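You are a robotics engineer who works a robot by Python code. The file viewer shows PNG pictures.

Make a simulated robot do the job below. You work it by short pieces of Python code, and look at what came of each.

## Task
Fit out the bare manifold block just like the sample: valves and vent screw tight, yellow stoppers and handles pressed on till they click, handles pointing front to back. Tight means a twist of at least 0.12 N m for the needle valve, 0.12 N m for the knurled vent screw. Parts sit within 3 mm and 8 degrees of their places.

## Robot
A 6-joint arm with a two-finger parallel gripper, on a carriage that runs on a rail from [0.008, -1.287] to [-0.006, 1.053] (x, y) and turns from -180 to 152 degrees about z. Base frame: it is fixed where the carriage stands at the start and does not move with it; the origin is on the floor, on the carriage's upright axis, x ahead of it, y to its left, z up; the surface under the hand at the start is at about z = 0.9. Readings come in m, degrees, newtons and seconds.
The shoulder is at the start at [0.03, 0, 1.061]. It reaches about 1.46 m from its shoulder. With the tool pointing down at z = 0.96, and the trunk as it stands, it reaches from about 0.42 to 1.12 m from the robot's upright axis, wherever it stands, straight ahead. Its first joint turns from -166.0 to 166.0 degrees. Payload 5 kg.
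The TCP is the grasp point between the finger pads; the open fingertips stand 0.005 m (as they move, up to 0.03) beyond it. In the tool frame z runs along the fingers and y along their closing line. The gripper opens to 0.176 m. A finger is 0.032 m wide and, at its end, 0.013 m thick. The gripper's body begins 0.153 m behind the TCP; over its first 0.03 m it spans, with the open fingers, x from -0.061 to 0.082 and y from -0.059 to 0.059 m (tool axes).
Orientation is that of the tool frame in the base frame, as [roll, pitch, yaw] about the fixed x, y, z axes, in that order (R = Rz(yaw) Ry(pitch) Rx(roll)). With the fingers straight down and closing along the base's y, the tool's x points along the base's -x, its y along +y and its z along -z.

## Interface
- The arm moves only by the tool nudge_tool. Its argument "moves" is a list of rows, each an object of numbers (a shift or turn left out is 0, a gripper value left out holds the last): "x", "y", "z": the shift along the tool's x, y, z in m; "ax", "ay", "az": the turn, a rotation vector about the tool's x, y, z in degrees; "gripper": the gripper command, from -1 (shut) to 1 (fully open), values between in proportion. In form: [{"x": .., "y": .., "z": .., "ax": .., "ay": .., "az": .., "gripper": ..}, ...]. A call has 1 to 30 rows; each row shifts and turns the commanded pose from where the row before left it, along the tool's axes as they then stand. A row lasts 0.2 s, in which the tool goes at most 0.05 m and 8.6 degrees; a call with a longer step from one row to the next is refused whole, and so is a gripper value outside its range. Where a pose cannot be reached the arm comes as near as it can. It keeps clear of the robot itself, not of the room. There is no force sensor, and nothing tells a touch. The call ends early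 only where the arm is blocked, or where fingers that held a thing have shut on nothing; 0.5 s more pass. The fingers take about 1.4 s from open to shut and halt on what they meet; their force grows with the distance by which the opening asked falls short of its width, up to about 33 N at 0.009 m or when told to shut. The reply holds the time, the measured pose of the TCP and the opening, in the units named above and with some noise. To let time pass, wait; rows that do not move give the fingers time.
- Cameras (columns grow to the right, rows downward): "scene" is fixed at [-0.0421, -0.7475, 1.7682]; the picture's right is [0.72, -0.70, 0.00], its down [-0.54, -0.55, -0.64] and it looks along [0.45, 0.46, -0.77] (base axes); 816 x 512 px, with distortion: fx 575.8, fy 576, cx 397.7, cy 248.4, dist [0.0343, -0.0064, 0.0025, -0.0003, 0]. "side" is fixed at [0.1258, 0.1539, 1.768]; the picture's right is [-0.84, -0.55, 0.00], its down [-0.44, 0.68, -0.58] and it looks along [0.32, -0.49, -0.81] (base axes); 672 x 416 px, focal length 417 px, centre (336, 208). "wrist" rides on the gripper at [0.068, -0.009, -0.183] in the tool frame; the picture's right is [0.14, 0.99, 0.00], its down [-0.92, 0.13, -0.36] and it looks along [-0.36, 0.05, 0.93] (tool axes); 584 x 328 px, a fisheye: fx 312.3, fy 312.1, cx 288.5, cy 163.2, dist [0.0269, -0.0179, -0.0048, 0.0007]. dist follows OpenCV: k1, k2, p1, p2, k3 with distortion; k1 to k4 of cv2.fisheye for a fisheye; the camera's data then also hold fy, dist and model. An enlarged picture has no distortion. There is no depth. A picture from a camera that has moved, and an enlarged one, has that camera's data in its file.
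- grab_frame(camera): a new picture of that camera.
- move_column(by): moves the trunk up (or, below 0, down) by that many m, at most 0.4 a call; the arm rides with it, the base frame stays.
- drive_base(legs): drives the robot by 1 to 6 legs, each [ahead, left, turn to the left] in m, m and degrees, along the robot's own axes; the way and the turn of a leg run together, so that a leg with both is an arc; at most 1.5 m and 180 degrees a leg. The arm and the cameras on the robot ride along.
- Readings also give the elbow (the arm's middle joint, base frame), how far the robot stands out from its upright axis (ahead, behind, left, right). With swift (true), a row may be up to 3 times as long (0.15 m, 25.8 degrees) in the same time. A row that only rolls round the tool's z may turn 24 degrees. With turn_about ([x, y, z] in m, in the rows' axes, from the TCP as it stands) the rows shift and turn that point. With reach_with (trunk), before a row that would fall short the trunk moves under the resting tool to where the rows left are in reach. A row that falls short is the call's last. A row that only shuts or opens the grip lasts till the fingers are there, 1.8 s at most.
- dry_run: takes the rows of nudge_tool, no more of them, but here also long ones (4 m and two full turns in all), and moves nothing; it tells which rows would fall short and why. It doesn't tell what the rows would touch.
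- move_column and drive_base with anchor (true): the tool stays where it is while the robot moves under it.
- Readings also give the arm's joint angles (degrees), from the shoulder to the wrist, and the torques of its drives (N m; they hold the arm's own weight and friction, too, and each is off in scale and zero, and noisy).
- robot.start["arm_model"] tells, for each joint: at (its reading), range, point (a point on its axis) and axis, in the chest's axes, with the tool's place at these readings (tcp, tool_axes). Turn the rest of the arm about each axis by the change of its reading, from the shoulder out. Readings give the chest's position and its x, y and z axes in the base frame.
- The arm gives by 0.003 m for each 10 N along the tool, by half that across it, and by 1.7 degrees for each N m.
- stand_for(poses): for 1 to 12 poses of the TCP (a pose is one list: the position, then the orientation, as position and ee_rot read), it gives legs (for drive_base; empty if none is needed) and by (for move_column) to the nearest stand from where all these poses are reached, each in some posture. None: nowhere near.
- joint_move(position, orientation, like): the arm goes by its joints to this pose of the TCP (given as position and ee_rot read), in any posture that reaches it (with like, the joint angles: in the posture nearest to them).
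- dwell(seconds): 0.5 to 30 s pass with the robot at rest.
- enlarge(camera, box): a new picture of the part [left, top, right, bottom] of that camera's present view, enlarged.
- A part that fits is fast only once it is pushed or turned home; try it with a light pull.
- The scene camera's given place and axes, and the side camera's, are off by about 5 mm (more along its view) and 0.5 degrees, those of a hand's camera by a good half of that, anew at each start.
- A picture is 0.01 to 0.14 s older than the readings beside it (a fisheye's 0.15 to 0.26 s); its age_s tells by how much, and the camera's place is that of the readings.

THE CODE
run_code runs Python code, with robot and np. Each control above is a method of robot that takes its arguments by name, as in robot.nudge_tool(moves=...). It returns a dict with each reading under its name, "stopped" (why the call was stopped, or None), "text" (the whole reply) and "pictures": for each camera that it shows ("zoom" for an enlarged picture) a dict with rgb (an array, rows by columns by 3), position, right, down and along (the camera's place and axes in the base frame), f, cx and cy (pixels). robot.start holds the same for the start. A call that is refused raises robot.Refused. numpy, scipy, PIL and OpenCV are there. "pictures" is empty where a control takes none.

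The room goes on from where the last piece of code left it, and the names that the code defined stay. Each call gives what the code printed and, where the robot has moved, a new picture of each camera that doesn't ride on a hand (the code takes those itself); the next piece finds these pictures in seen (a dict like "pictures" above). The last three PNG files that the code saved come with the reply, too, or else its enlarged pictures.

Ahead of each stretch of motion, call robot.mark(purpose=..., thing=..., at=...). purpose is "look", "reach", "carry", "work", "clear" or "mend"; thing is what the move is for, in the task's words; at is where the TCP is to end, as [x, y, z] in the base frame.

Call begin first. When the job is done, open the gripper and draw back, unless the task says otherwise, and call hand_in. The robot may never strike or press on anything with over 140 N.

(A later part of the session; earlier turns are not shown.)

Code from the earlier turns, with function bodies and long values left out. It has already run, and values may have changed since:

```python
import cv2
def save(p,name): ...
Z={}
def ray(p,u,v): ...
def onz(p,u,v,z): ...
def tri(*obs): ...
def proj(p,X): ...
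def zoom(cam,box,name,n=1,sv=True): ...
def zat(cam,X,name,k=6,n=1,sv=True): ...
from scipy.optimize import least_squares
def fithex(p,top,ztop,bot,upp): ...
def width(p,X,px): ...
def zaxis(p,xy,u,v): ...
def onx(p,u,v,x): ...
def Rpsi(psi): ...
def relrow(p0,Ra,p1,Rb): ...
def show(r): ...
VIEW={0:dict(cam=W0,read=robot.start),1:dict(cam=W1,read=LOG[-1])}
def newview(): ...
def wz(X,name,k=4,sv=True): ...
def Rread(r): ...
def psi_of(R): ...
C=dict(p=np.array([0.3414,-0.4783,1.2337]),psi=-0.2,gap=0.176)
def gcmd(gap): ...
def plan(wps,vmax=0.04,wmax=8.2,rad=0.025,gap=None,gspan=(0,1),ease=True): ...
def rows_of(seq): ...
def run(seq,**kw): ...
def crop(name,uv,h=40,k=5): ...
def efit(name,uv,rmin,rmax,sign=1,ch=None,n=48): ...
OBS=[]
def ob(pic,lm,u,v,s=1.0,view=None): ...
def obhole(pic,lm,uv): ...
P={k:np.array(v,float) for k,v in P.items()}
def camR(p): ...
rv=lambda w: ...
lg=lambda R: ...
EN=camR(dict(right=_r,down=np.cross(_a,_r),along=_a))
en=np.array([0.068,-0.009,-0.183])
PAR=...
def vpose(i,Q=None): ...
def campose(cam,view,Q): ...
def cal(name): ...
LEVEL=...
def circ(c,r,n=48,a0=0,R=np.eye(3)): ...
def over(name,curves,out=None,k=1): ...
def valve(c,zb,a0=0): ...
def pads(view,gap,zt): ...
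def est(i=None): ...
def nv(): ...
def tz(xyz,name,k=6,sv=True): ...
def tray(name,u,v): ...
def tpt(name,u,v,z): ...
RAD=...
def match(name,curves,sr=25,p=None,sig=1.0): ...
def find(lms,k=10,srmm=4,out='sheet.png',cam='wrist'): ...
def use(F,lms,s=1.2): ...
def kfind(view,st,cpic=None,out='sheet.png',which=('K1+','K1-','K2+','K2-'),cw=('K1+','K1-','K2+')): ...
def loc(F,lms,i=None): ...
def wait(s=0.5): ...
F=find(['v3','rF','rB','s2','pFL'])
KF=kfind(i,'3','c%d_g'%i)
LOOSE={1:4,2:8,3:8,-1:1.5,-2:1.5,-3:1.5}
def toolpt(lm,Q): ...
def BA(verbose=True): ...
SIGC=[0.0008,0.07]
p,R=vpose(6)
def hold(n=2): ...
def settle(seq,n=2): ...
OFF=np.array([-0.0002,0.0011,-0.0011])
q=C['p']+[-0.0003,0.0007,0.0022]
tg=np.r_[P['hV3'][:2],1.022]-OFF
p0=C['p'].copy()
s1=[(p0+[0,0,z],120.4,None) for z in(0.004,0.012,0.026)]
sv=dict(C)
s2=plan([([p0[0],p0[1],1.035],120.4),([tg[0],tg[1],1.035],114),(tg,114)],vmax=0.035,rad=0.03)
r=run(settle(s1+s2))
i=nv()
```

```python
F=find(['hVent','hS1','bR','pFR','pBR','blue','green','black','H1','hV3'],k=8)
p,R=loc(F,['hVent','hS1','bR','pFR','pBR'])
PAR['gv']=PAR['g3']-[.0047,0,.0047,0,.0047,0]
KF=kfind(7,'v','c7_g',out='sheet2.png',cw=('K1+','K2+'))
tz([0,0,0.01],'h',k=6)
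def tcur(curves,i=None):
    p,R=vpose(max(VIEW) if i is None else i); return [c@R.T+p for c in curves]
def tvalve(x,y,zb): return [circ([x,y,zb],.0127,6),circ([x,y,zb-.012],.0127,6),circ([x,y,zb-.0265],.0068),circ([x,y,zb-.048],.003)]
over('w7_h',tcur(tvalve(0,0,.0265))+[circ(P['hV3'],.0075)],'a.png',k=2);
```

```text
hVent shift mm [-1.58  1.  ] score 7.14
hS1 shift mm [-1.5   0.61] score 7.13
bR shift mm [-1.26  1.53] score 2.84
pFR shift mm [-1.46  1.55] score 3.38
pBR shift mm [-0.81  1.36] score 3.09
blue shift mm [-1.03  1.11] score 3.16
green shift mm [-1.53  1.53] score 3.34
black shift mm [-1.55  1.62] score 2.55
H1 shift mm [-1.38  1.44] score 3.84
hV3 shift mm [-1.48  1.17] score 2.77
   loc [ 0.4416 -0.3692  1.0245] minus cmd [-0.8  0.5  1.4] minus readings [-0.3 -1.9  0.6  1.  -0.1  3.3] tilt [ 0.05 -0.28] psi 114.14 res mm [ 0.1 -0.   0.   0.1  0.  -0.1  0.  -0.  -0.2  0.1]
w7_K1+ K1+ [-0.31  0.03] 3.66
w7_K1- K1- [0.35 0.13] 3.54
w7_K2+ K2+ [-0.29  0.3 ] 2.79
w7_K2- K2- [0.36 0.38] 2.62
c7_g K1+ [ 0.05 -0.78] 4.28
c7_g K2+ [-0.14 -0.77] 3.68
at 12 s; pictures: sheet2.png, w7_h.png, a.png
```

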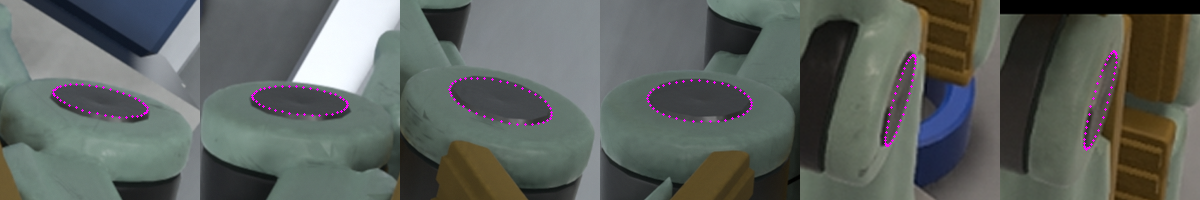

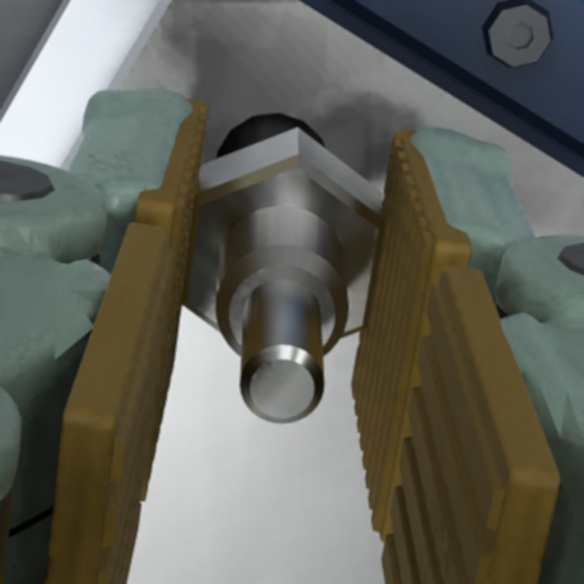

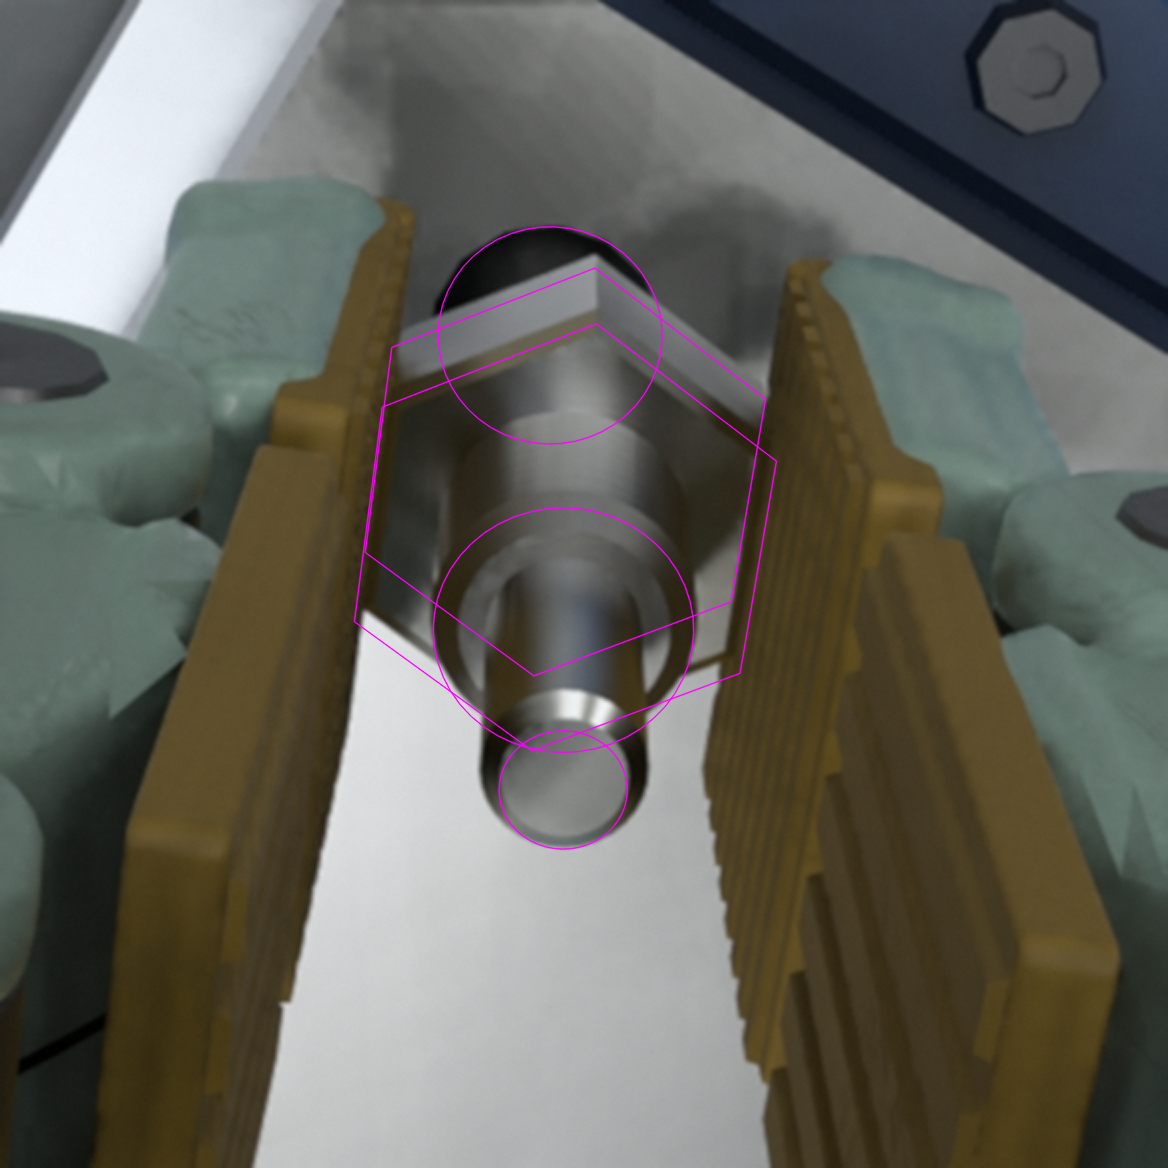

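```python
use(F,['hVent','hS1','bR','pFR','pBR','blue','green','black','H1'],s=1.0)
for name,lm,uv in KF.values(): ob(name,lm,*uv,s=1.5 if name[0]=='w' else 1.2,view=7)
BA(['E','gv','V6','V7','Lv3','LhV3','LhV1'])
FM=np.zeros((328,584),np.uint8)
cv2.fillPoly(FM,[np.array([[243,112],[335,118],[376,145],[410,190],[500,328],[345,328],[305,250],[305,178],[272,178],[258,240],[215,328],[0,328],[0,260],[75,290],[170,165],[205,125]])],255)
ALL=['hV1','hV2','hV3','hS1','hS2','hVent','bR','pFR','pBR','pFL','pBL','rF','rB','blue','green','black','red','H1','H2','H3','s1','s2','vent','v1','v2']
def look(ex=(),k=8,srmm=3.5,quiet=True):
    import io,contextlib
    i=nv(); c=VIEW[i]['cam']; L=[]
    for l in ALL:
        if l in ex: continue
        uv=proj(c,circ(P[l],max(RAD[l])*.8,8))
        if np.dot(P[l]-c['position'],c['along'])>0 and (uv>4).all() and (uv[:,0]<580).all() and (uv[:,1]<324).all() and not FM[uv[:,1].astype(int),uv[:,0].astype(int)].any() and np.linalg.norm((P[l]-c['position'])[:2])<0.24: L.append(l)
    with contextlib.redirect_stdout(io.StringIO()):
        F=find(L,k=k,srmm=srmm,out='/tmp/sheet.png' if quiet else 'sheet.png')
        d0=PAR['V%d'%i].copy()
        while True:
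            PAR['V%d'%i]=d0.copy(); loc(F,L)
            e=[np.linalg.norm(proj(cal(F[l][0]),P[l])[0]-F[l][1])/Z[F[l][0]]['f']*np.dot(P[l]-c['position'],c['along'])*1e3 for l in L]
            if max(e)<0.45 or len(L)<=3: break
            L.pop(int(np.argmax(e)))
    p,R=vpose(i); VIEW[i]['F']=F;VIEW[i]['L']=L
    print('   LOC',p,'minus cmd',np.round((p-C['p'])*1e3,1),'tilt',np.round(np.degrees(R[:2,2]),2),'psi',round(psi_of(R),2),dict(zip(L,np.round(e,2).tolist())),'dropped',[l for l in F if l not in L])
    return p,R
hb=np.array([0.0003,0,0.0268])    # valve base in the tool frame
p,R=vpose(7); print('base - hole',(p+R@hb-P['hV3'])*1e3)
d=P['hV3']+[0,0,0.0145]-(p+R@hb); print(d)
robot.mark(purpose='carry',thing='needle valve',at=[0.442,-0.369,0.996])
r=run(settle(plan([(C['p']+d*[.6,.6,1]+[0,0,0.0012],114)],vmax=0.012)))
p,R=look(ex=['hV3']); print('tip - hole',(p+R@(hb+[0,0,.012])-P['hV3'])*1e3)
```

```text
rms 0.54823107675549
  out ('w2_rack', 'K2+c', 568.0, 425.0, 1.2, 2) [0.6742 2.0178]
E [-2.1 -0.3  2.  -0.9 -7.5 -3.5] +- [0.4 0.1 0.1 0.7 1.1 0.6]
gv [ 28.5 -21.5  29.7 -71.6  10.8  23.1] +- [0.1 0.4 0.1 0.3 2.1 0.9]
V6 [-0.4 -0.  -0.8  1.1 -0.7 -0.6] +- [0.4 0.5 0.5 1.  1.  1. ]
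V7 [-0.1 -0.2 -0.  -0.9  1.   1.6] +- [0.4 0.4 0.4 1.  1.  0.9]
Lv3 [396.8 -94.1 973.5] +- [0.4 0.6 0.7]
LhV3 [ 442.4 -368.2  965.9] +- [0.4 0.4 0.6]
LhV1 [ 441.8 -260.1  965.9] +- [0.4 0.4 0.6]
base - hole [-0.609  -0.9273 31.4867]
[ 0.0006  0.0009 -0.017 ]
t 13.5 pos [0.4421, -0.3671, 1.0077] rot [180.0, -0.2, -66.1] gap 0.0219 stopped None
   q [54.5, 27.0, 0.0, 104.5, -0.2, 48.3, -168.7] tau [-2.59, -54.78, 2.54, -18.12, -0.26, 0.3, 0.53]
   cmd [ 0.4428 -0.3692  1.0073] 114.0 err mm [-0.6704  2.0569  0.3867] psi 113.9
   view 8 cam-based tcp [ 0.4422 -0.3666  1.0088] minus cmd [-0.6  2.5  1.4] tilt deg [ 0.01 -0.22] psi 114.11
   LOC [ 0.442  -0.3687  1.0084] minus cmd [-0.8  0.5  1.1] tilt [ 0.03 -0.27] psi 113.96 {'hS1': 0.13, 'pFR': 0.16, 'pBR': 0.2, 'green': 0.06, 'H1': 0.13} dropped ['pFL']
tip - hole [-0.2507 -0.8847  3.7601]
at 13 s; pictures: scene, side, sheet.png
```

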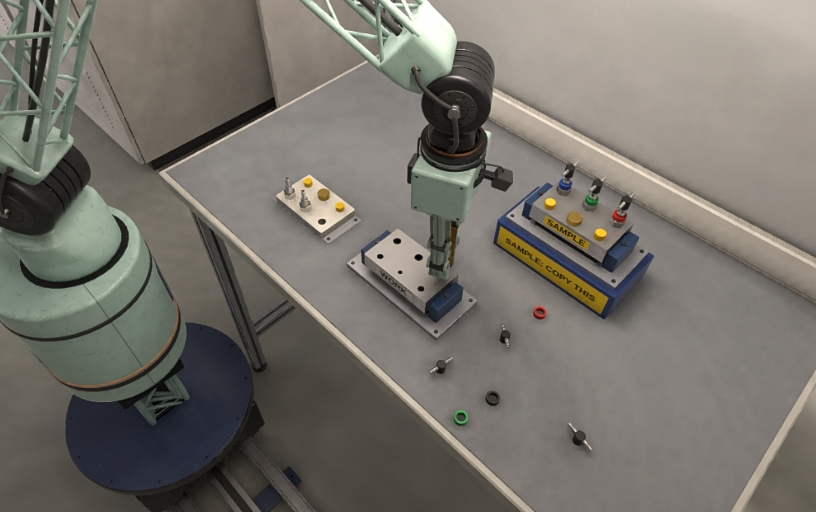

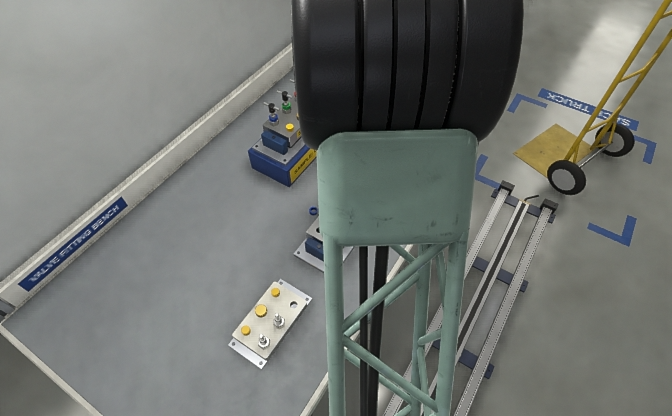

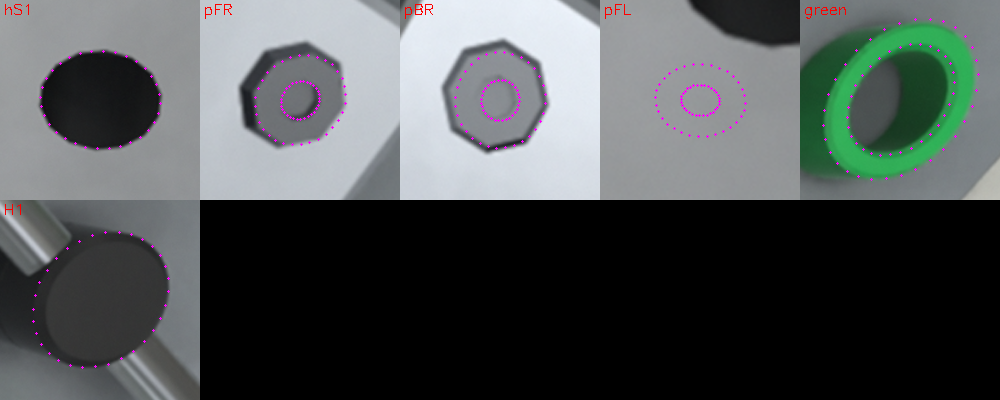

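```python
for k in('red','green','blue','black'): RAD[k]=[.0077,.0109]
for k in('H1','H2','H3'): RAD[k]=[.0072]
q=C['p']+[0.0002,0.0007,0]
r=run(settle([(q-[0,0,z],114,None) for z in(0.001,0.003,0.006,0.009,0.011)]))
p,R=look(ex=['hV3','pFL']); print('base - hole',(p+R@hb-P['hV3'])*1e3)
i=max(VIEW);tz([0,0,0.01],'h',k=6,sv=False); over('w%d_h'%i,tcur(tvalve(*hb)),'a.png'); zat('scene',[0.44,-0.365,0.985],'c%d_g'%i,k=8);
```

```text
t 14.9 pos [0.4429, -0.3676, 1.0] rot [180.0, -0.3, -66.1] gap 0.0219 stopped None
   q [54.5, 27.4, 0.0, 105.0, -0.3, 47.4, -168.6] tau [-6.11, -49.39, -0.82, -12.48, 1.06, 0.16, 0.52]
   cmd [ 0.443  -0.3685  0.9963] 114 err mm [-0.0704  0.8569  3.6867] psi 113.9
   view 9 cam-based tcp [ 0.4426 -0.3669  1.0007] minus cmd [-0.4  1.5  4.4] tilt deg [ 0.01 -0.35] psi 114.1
   LOC [ 0.4424 -0.3678  1.0005] minus cmd [-0.5  0.7  4.2] tilt [ 0.01 -0.44] psi 113.98 {'hS1': 0.13, 'pFR': 0.22, 'pBR': 0.07, 'green': 0.12} dropped ['H1']
base - hole [ 0.1864 -0.022   7.8569]
at 15 s; pictures: scene, side, sheet.png, a.png, c9_g.png
```

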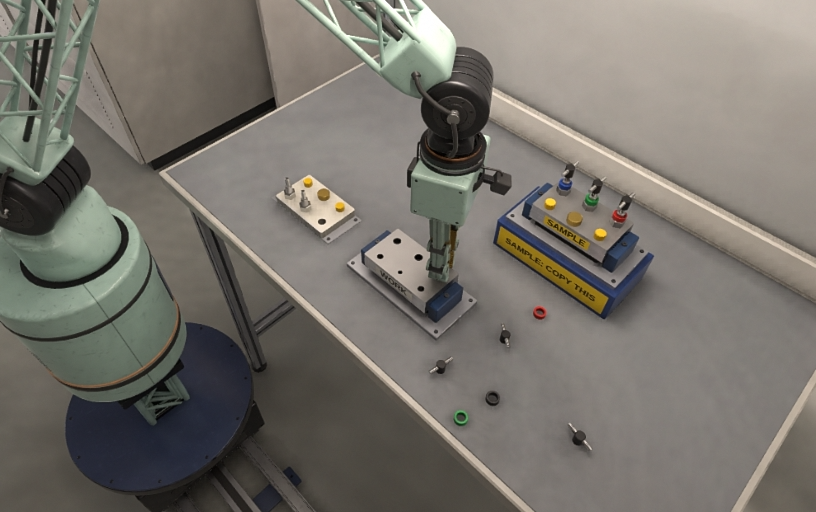

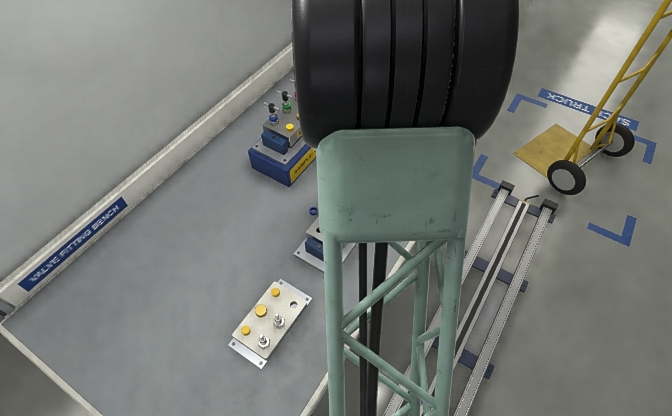

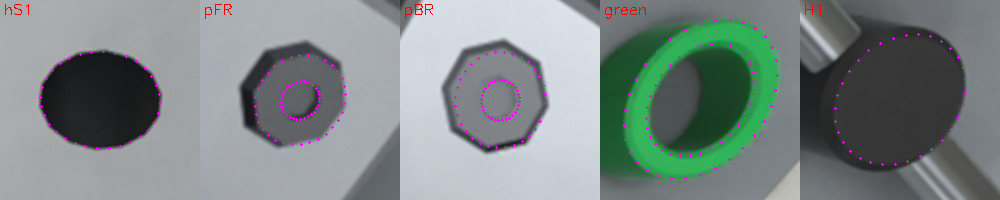

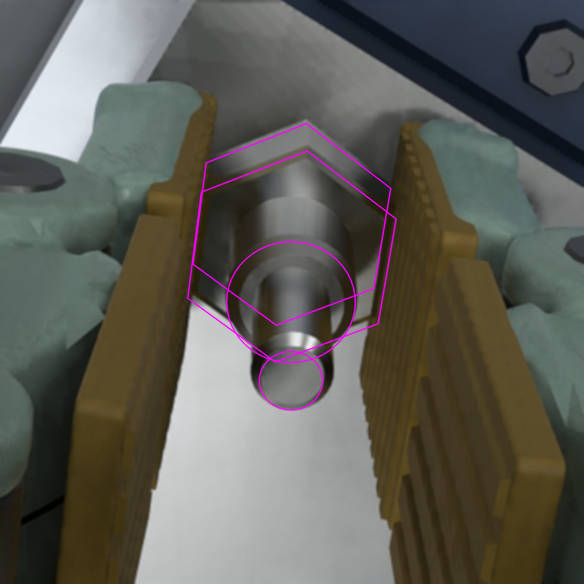

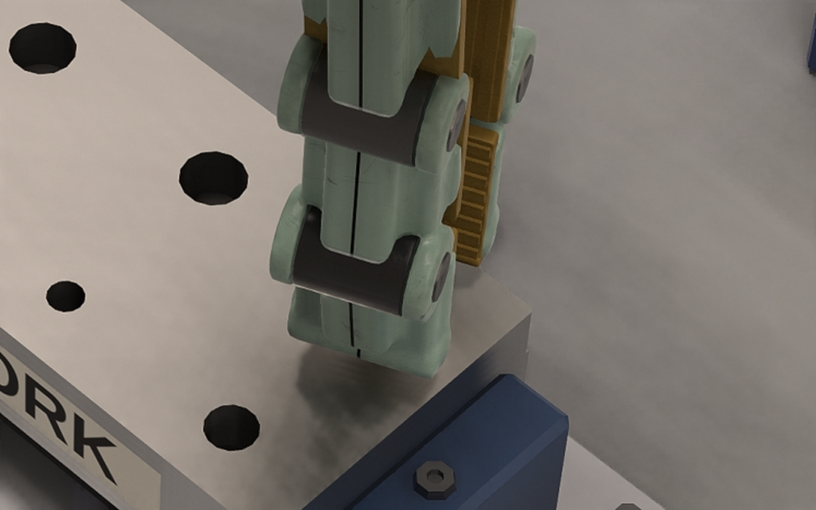

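```python
def turn(deg,dz=0.0,step=22.0,n_settle=2,dxy=(0,0)):
    n=int(np.ceil(abs(deg)/step)); p0,a0=C['p'].copy(),C['psi']
    seq=[(p0+np.array([dxy[0],dxy[1],dz])*(j+1)/n,a0-deg*(j+1)/n,None) for j in range(n)]
    return run(settle(seq,n_settle) if n_settle else seq)
robot.mark(purpose='work',thing='needle valve',at=[0.442,-0.368,0.993])
try: r=turn(120,dz=-0.0005)
except robot.Refused as e: print('refused',e); r=turn(120)
p,R=look(ex=['hV3','pFL']); print('base - hole',(p+R@hb-P['hV3'])*1e3)
i=max(VIEW);tz([0,0,0.01],'h',k=6,sv=False); over('w%d_h'%i,tcur(tvalve(*hb)),'a.png'); zat('scene',[0.44,-0.365,0.985],'c%d_g'%i,k=8);
```

```text
t 16.8 pos [0.443, -0.3692, 1.0004] rot [-179.6, 0.1, 174.1] gap 0.0219 stopped None
   q [54.5, 27.4, 0.0, 105.0, -0.2, 47.3, -48.7] tau [-3.11, -48.73, 0.93, -11.28, -0.55, 1.77, 0.47]
   cmd [ 0.443  -0.3685  0.9958] -6.0 err mm [ 0.0296 -0.7431  4.5867] psi -5.9
   view 10 cam-based tcp [ 0.4427 -0.3686  0.9984] minus cmd [-0.3 -0.1  2.6] tilt deg [ 0.11 -0.36] psi -5.92
   LOC [ 0.4428 -0.3681  0.9992] minus cmd [-0.2  0.4  3.4] tilt [-0.03 -0.39] psi -5.96 {'hV1': 0.03, 'hS1': 0.03, 'hS2': 0.11, 'hVent': 0.07, 'pFR': 0.2, 'black': 0.24, 'H2': 0.25} dropped ['pBL']
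base - hole [0.1076 0.0133 6.5281]
at 17 s; pictures: scene, side, sheet.png, a.png, c10_g.png
```

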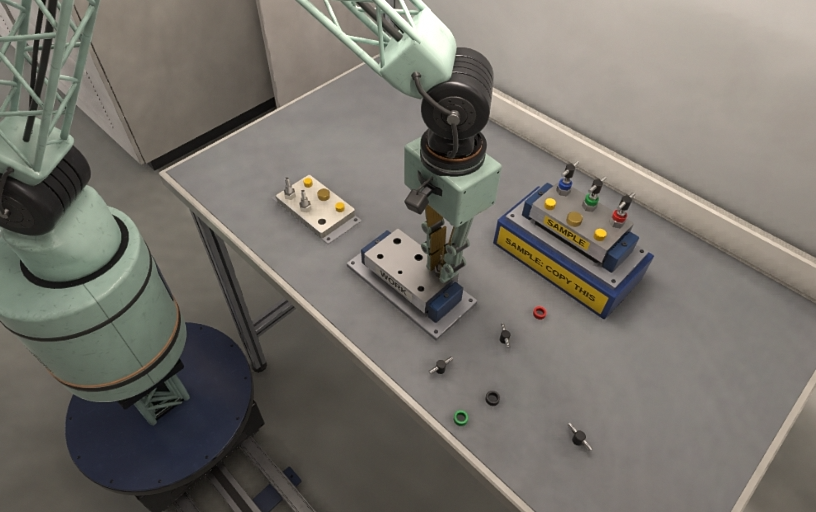

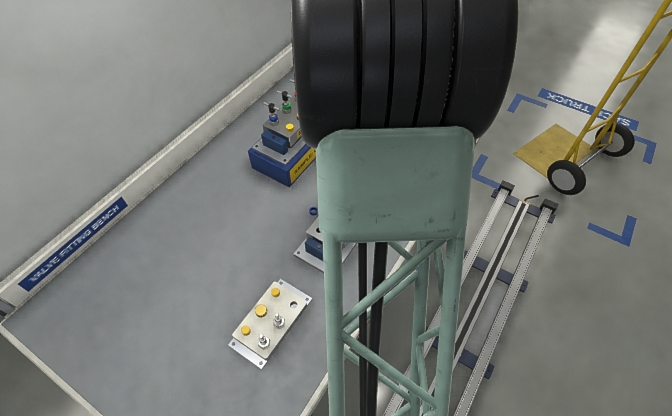

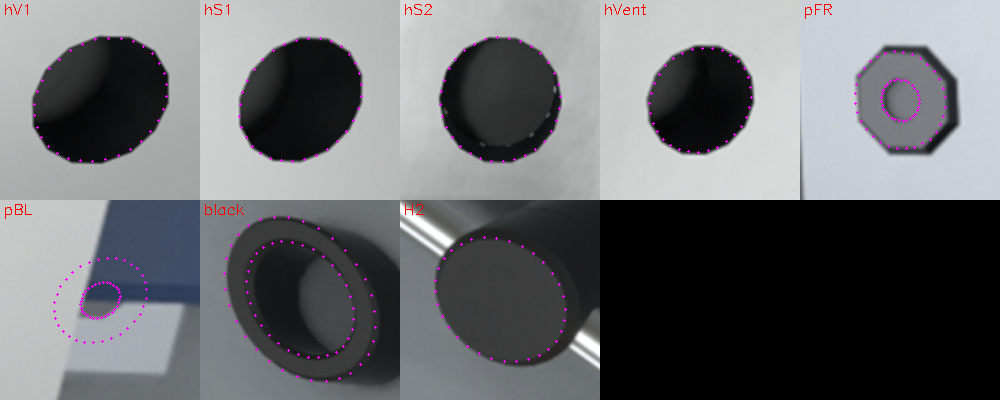

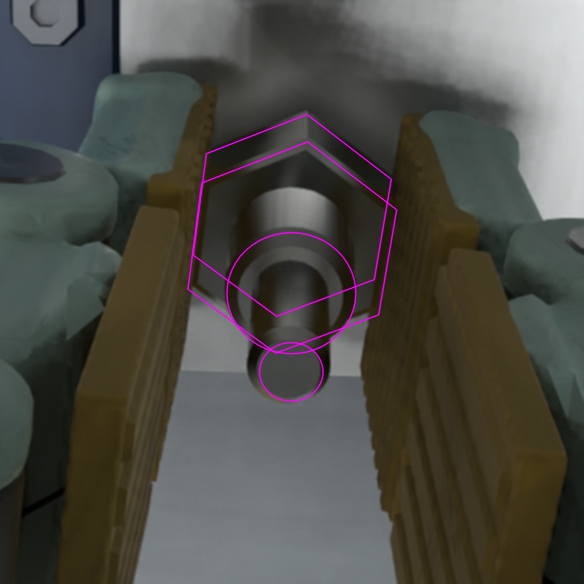

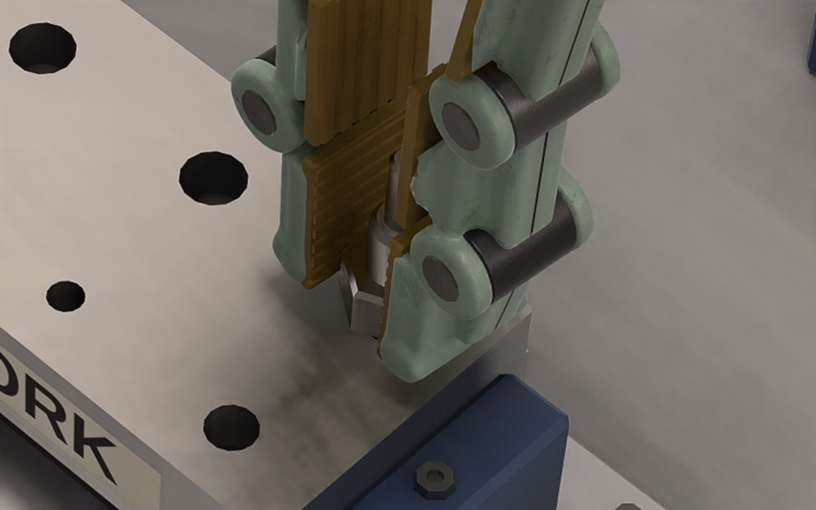

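```python
def keep(i=None,only=None):
    i=max(VIEW) if i is None else i
    use(VIEW[i]['F'],[l for l in VIEW[i]['L'] if l[0] in 'hprb' and l not in('red','blue','black')],s=1.0)
    use(VIEW[i]['F'],[l for l in VIEW[i]['L'] if l in('red','blue','black','green','H1','H2','H3','s1','s2','vent','v1','v2')],s=2.0)
keep(10)
KF=kfind(10,'v','c10_g',out='/tmp/s.png',which=(),cw=('K1+','K1-','K2-'))
for name,lm,uv in KF.values(): ob(name,lm,*uv,s=1.0,view=10)
r=turn(216,dz=-0.0018)
p,R=look(ex=['hV3','pFL','pBL']); print('base - hole',(p+R@hb-P['hV3'])*1e3)
i=max(VIEW);tz([0,0,0.01],'h',k=6,sv=False); over('w%d_h'%i,tcur(tvalve(*hb)),'a.png'); zat('scene',[0.44,-0.365,0.985],'c%d_g'%i,k=8);
```

```text
c10_g K1+ [-0.11  0.03] 3.48
c10_g K1- [0.03 0.13] 3.19
c10_g K2- [0.12 0.2 ] 3.98
t 19.9 pos [0.4409, -0.3685, 0.9967] rot [179.8, 0.0, -42.1] gap 0.0219 stopped None
   q [54.4, 27.6, 0.0, 104.9, -0.4, 47.4, 167.7] tau [-5.69, -49.27, 1.0, -11.57, 1.29, 0.37, 0.2]
   cmd [ 0.443  -0.3685  0.994 ] -222.0 err mm [-2.0704 -0.0431  2.6867] psi 137.9
   view 11 cam-based tcp [ 0.4417 -0.368   0.9968] minus cmd [-1.2  0.4  2.8] tilt deg [-0.26 -0.38] psi 137.92
   LOC [ 0.4424 -0.3675  0.9977] minus cmd [-0.6  0.9  3.7] tilt [-0.21 -0.28] psi 138.23 {'pBR': 0.22, 'blue': 0.19, 'black': 0.06, 'H2': 0.13} dropped ['H1']
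base - hole [0.1679 0.3644 5.045 ]
at 20 s; pictures: scene, side, sheet.png, a.png, c11_g.png
```

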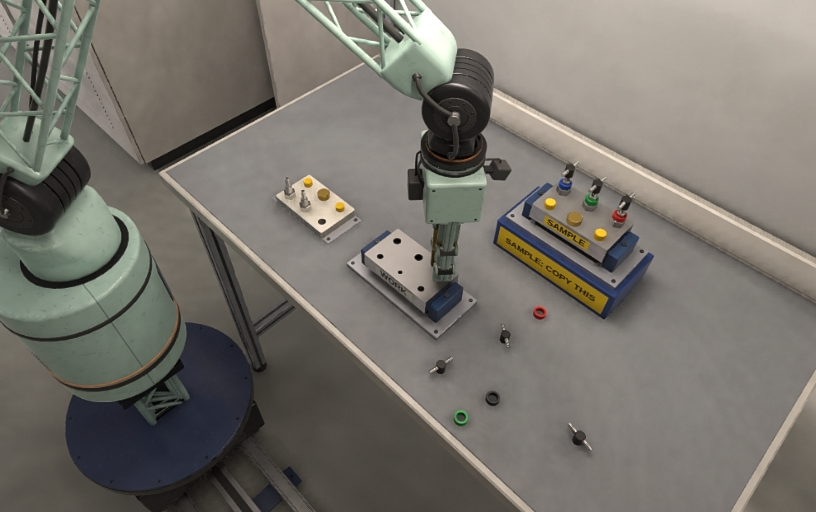

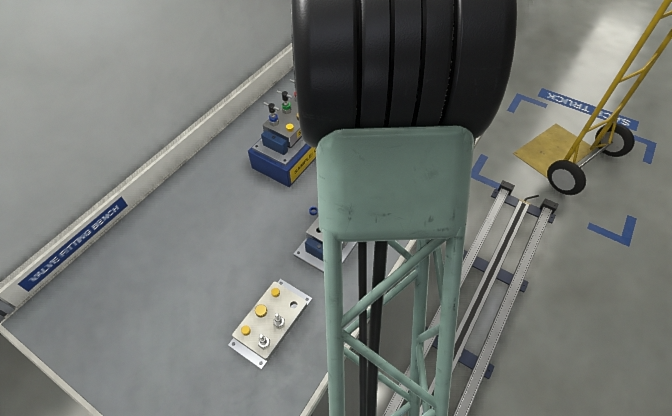

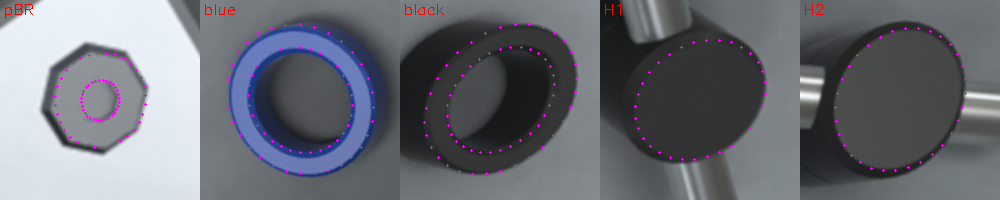

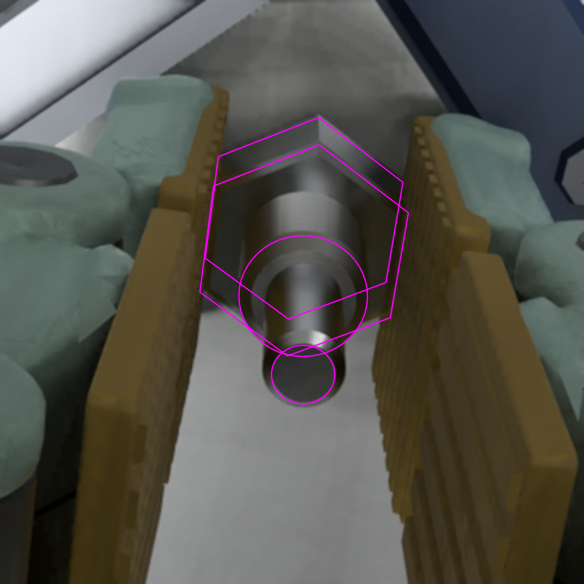

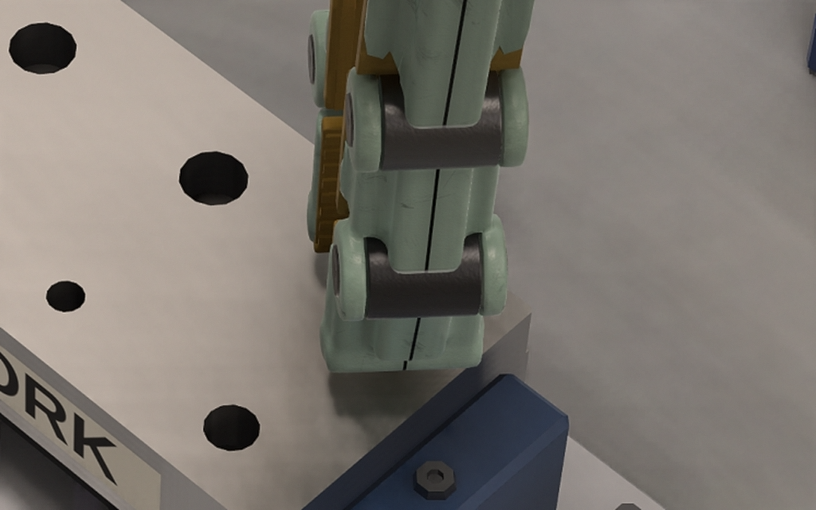

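```python
BA(['E','V10','LhV3','LSh1','LSh2','LSh3','LSs1','LSs2','LSvent','Ls2','Lvent','Lv3','LH1','Lred'])
print('sample corner',tri((cal('c_sample8'),106,349),(cal('s_sample6'),321,387)),tri((cal('c1_sample'),519,466),(cal('s_sample6'),522,182)))
ZS=P['Ss1'][2]-0.011
cur=[]
for k in('Sh1','Sh2'):
    x,y=P[k][:2]; cur+=[circ([x,y,ZS],.0127),circ([x,y,ZS+.012],.0127),circ([x,y,ZS+.0265],.0068),circ([x,y,P[k][2]],.0072)]
cur+=[circ(P['Ss1'],.0081),circ(P['Ss1']-[0,0,.011],.0092)]
over('c_sample8',cur,'a.png',k=2)
cur=valve(P['v3'],P['v3'][2]-.048)+[circ(P['s2'],.0081),circ(P['s2']-[0,0,.011],.0092),circ(P['vent'],.0116),circ(P['vent']-[0,0,.011],.0127)]
over('c_rack9',cur,'b.png',k=2);
```

```text
rms 0.5443730807387043
E [-2.  -0.3  2.  -0.9 -7.2 -3.3] +- [0.3 0.1 0.1 0.6 1.  0.6]
V10 [-0.2  0.9 -1.1  0.7 -0.2 -0.7] +- [0.4 0.4 0.4 0.9 0.9 0.8]
LhV3 [ 442.4 -368.4  965.9] +- [0.3 0.4 0.6]
LSh1 [ 692.7 -429.3 1095.9] +- [0.7 0.5 0.7]
LSh2 [ 692.6 -482.8 1096.4] +- [0.8 0.6 0.7]
LSh3 [ 693.4 -537.3 1095.8] +- [0.8 0.6 0.7]
LSs1 [ 646.1 -433.1 1047.1] +- [0.7 0.5 0.7]
LSs2 [ 645.8 -533.3 1047. ] +- [0.7 0.6 0.8]
LSvent [ 646.  -483.2 1047. ] +- [0.7 0.5 0.8]
Ls2 [444.9 -94.2 935.9] +- [0.4 0.5 0.7]
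Lvent [444.7 -44.3 936.1] +- [0.5 0.6 0.8]
Lv3 [396.7 -94.3 973.5] +- [0.4 0.5 0.6]
LH1 [ 333.4 -471.5  923.4] +- [0.4 0.4 0.7]
Lred [ 537.8 -521.4  913.9] +- [0.6 0.6 0.7]
sample corner (array([ 0.63  , -0.4096,  1.0368]), array([0.0002, 0.0002])) (array([ 0.63  , -0.5588,  1.0381]), array([0.0008, 0.0008]))
at 20 s; pictures: a.png, b.png
```

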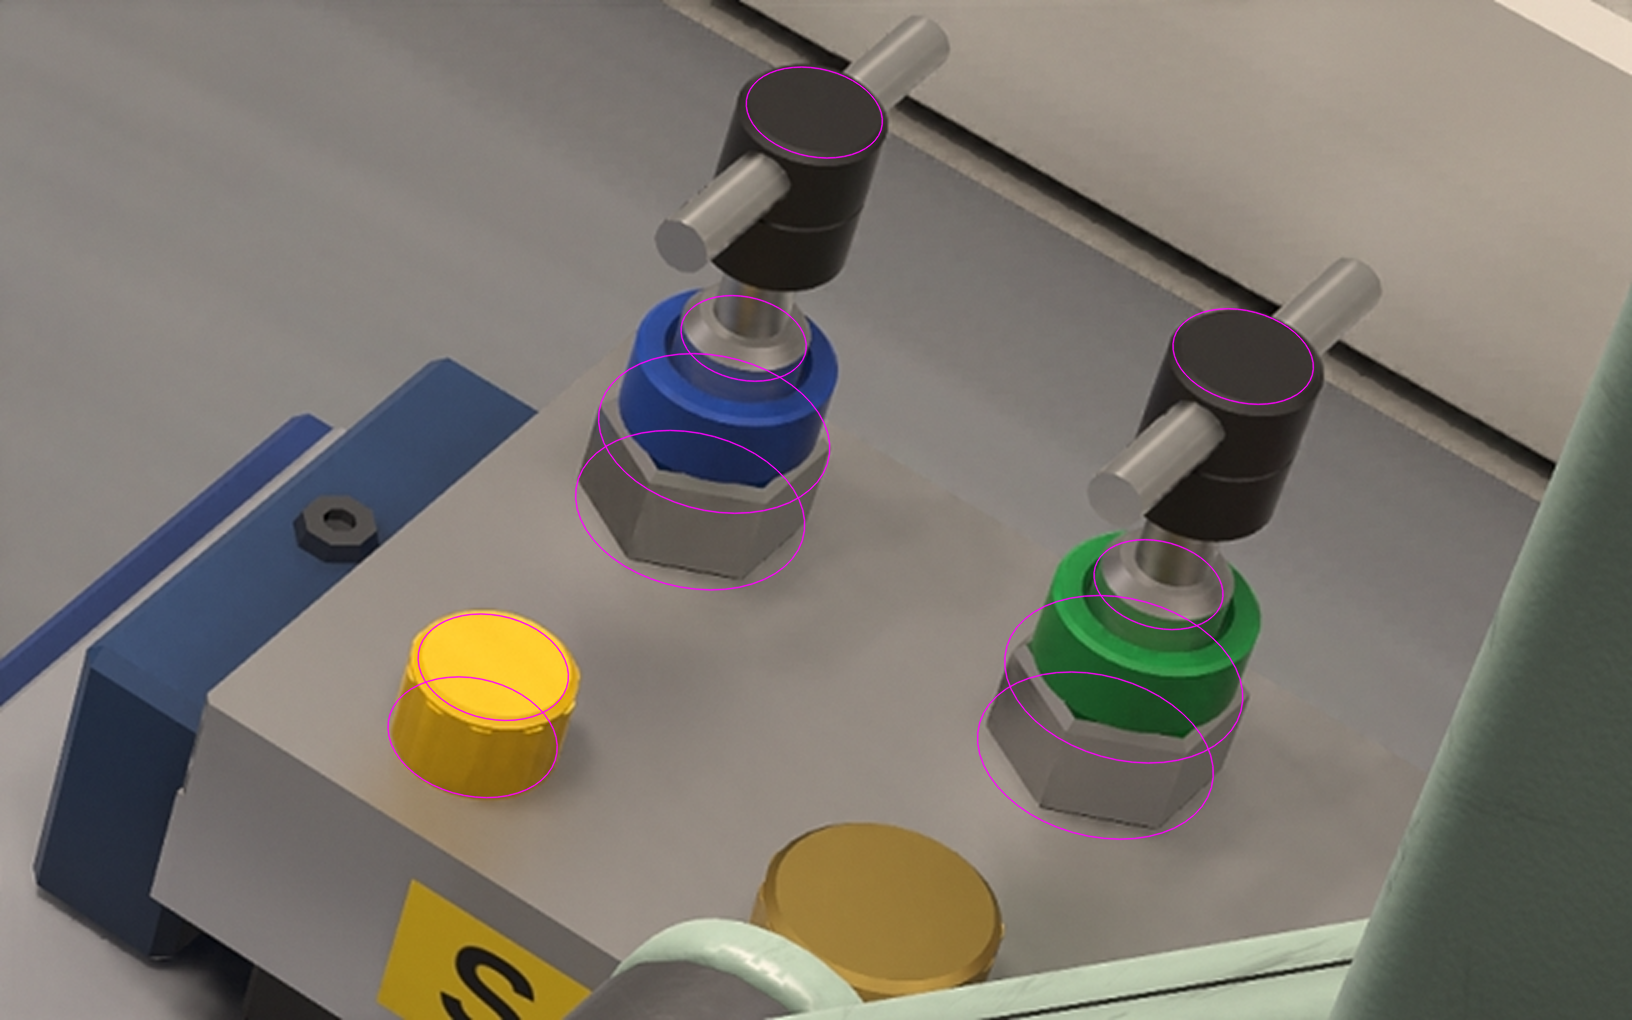

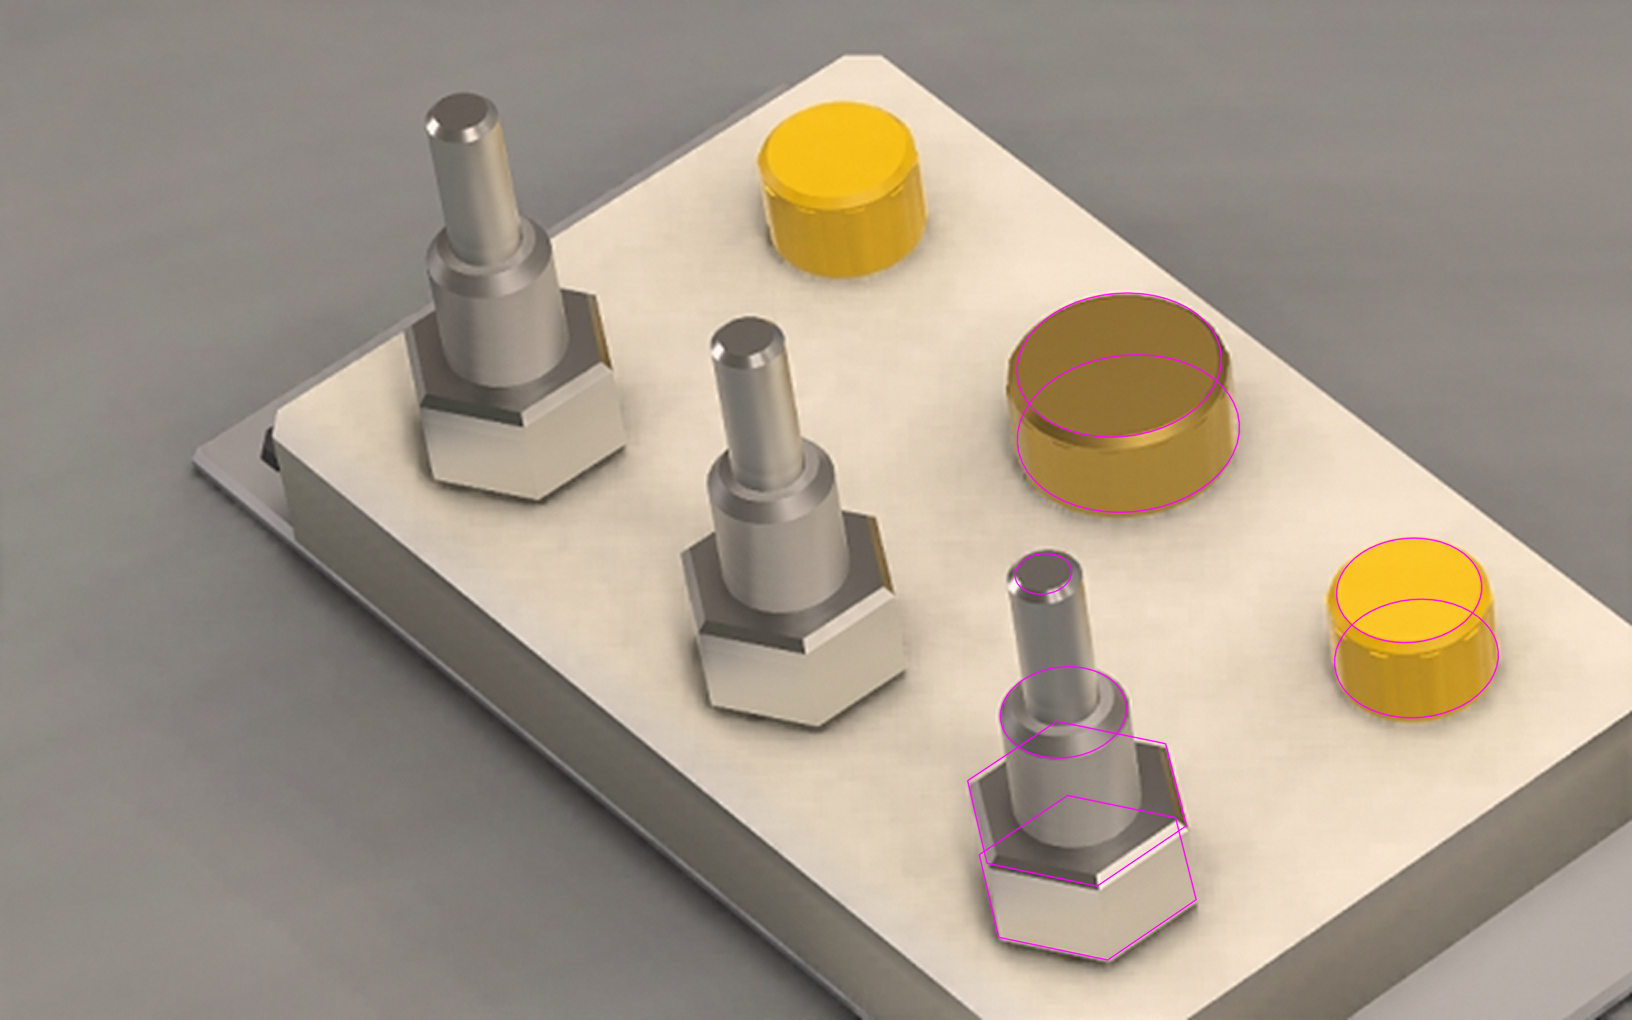

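```python
def tseq(p0,a0,deg,dz=0.0,step=23.8,last=0.35):
    n=int(np.ceil(abs(deg)/step+1-last)); w=np.ones(n); w[-1]=last; f=np.cumsum(w)/w.sum()
    return [(p0+np.array([0,0,dz])*x,a0-deg*x,None) for x in f]
def regrip(p,back,opn=0.031,shut=0.010):
    s=[(p,C['psi'],None),(p,C['psi'],opn)] if np.linalg.norm(p-C['p'])>1e-5 else [(p,C['psi'],opn)]
    s+=tseq(p,C['psi'],-back); return s+[(p,s[-1][1],shut)]
robot.mark(purpose='work',thing='needle valve',at=[0.442,-0.368,0.995])
q=np.array([0.443,-0.3688,0.9968])
s=regrip(q,300); s+=tseq(q,s[-1][1],300,dz=-0.0035)
r=run(s)
r=run(hold(1))
p,R=look(ex=['hV3','pFL','pBL']); print('base - hole',(p+R@hb-P['hV3'])*1e3)
i=max(VIEW);tz([0,0,0.01],'h',k=6,sv=False); over('w%d_h'%i,tcur(tvalve(*hb)),'a.png'); zat('scene',[0.44,-0.365,0.985],'c%d_g'%i,k=8);
```

```text
t 28.8 pos [0.4415, -0.3674, 0.9956] rot [179.8, 0.2, -34.4] gap 0.0219 stopped None
   q [54.5, 27.8, 0.0, 104.9, -0.2, 47.5, 159.6] tau [-3.83, -53.03, -0.74, -12.04, 0.86, -0.44, 0.76]
   cmd [ 0.443  -0.3688  0.9934] -214.13 err mm [-1.5     1.4     2.2082] psi 145.6
t 29.4 pos [0.4416, -0.3673, 0.9956] rot [179.8, 0.2, -42.5] gap 0.0219 stopped None
   q [54.5, 27.8, 0.0, 104.9, -0.2, 47.4, 167.7] tau [-2.19, -48.64, 1.25, -11.5, 0.87, 0.4, 0.65]
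   cmd [ 0.443  -0.3688  0.9933] -222.0 err mm [-1.4  1.5  2.3] psi 137.5
t 29.7 pos [0.4416, -0.3673, 0.9956] rot [179.8, 0.2, -42.5] gap 0.0219 stopped None
   q [54.5, 27.8, 0.0, 104.9, -0.2, 47.5, 167.7] tau [-2.05, -48.55, 1.87, -12.3, 0.97, -0.03, 0.47]
   cmd [ 0.443  -0.3688  0.9933] -222.0 err mm [-1.4  1.5  2.3] psi 137.5
   view 12 cam-based tcp [ 0.442  -0.367   0.9959] minus cmd [-1.   1.8  2.6] tilt deg [-0.14 -0.07] psi 137.63
   LOC [ 0.4422 -0.368   0.9955] minus cmd [-0.8  0.8  2.2] tilt [-0.23 -0.06] psi 137.62 {'hVent': 0.02, 'pBR': 0.11, 'blue': 0.05, 'black': 0.09, 'H2': 0.18} dropped ['H1']
base - hole [-0.0388  0.1996  2.8604]
at 30 s; pictures: scene, side, sheet.png, a.png, c12_g.png
```

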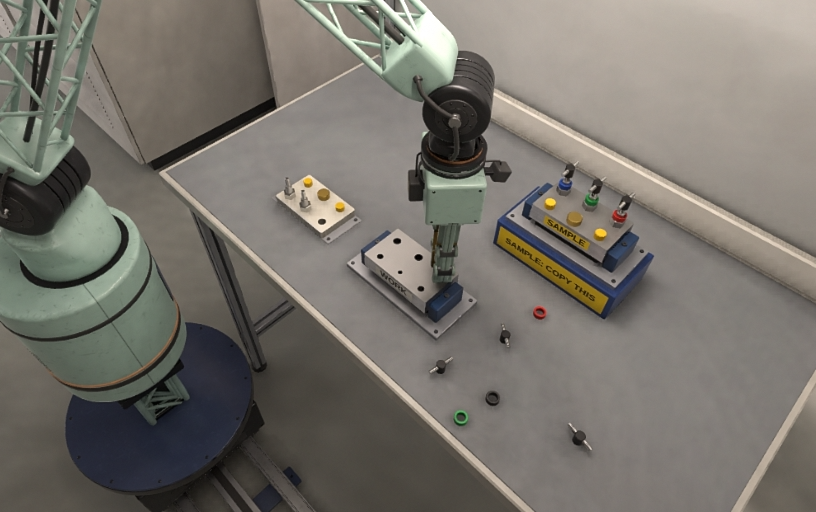

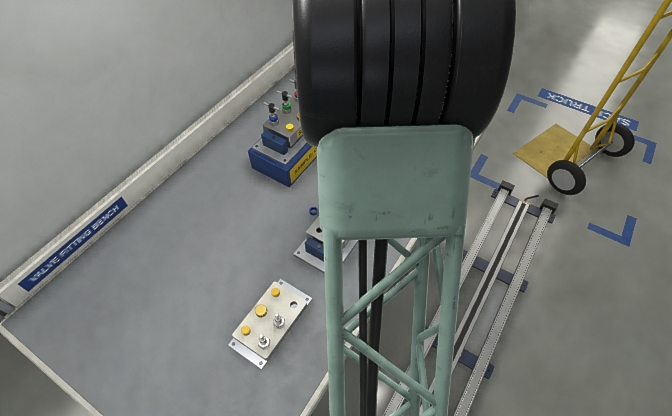

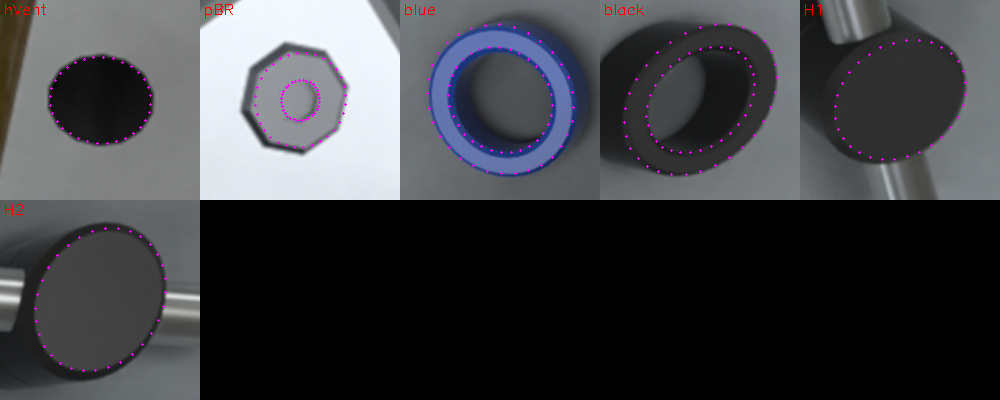

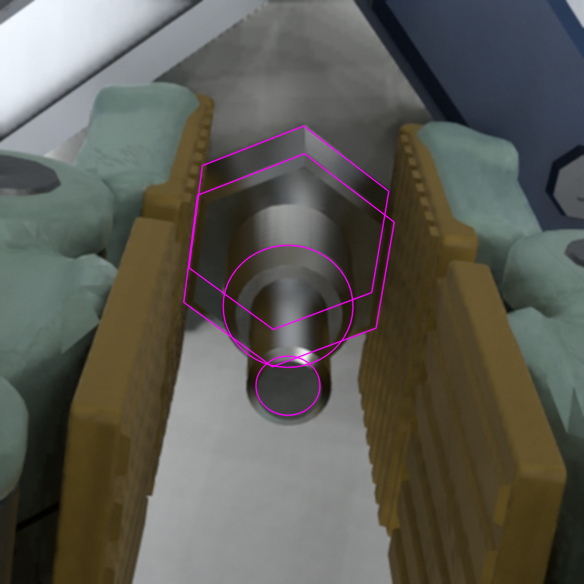

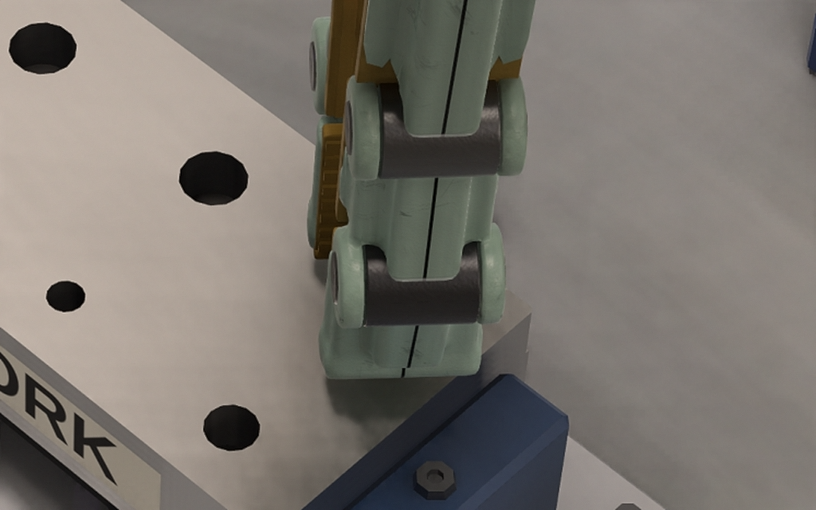

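```python
q=np.array([0.443,-0.3688,0.9955])
s=regrip(q,300,shut=0.016); s+=tseq(q,s[-1][1],205,dz=-0.0022)
r=run(settle(s,1))
p,R=look(ex=['hV3','pFL']); print('base - hole',(p+R@hb-P['hV3'])*1e3)
i=max(VIEW);tz([0,0,0.01],'h',k=6,sv=False); over('w%d_h'%i,tcur(tvalve(*hb)),'a.png'); zat('scene',[0.442,-0.368,0.98],'c%d_g'%i,k=14,sv=False)
over('c%d_g'%i,valve(P['hV3'],P['hV3'][2],C['psi']),'b.png');
```

```text
t 37.7 pos [0.441, -0.3682, 0.9958] rot [179.7, 0.4, 52.7] gap 0.0219 stopped None
   q [54.5, 27.6, 0.0, 105.3, -0.2, 46.7, 72.7] tau [-2.87, -52.6, 1.92, -13.4, -0.61, 0.53, 0.44]
   cmd [ 0.443  -0.3688  0.9933] -127.0 err mm [-2.   0.6  2.5] psi -127.3
   view 13 cam-based tcp [ 0.4426 -0.3679  0.9959] minus cmd [-0.4  0.9  2.6] tilt deg [ 0.1  -0.34] psi -127.29
   LOC [ 0.4422 -0.3684  0.9947] minus cmd [-0.8  0.4  1.4] tilt [ 0.06 -0.38] psi -126.99 {'hV2': 0.23, 'hS1': 0.07, 'hVent': 0.07, 'bR': 0.17, 'blue': 0.12, 'red': 0.11} dropped ['hV1']
base - hole [0.0709 0.0941 2.0534]
at 38 s; pictures: scene, side, sheet.png, a.png, b.png
```

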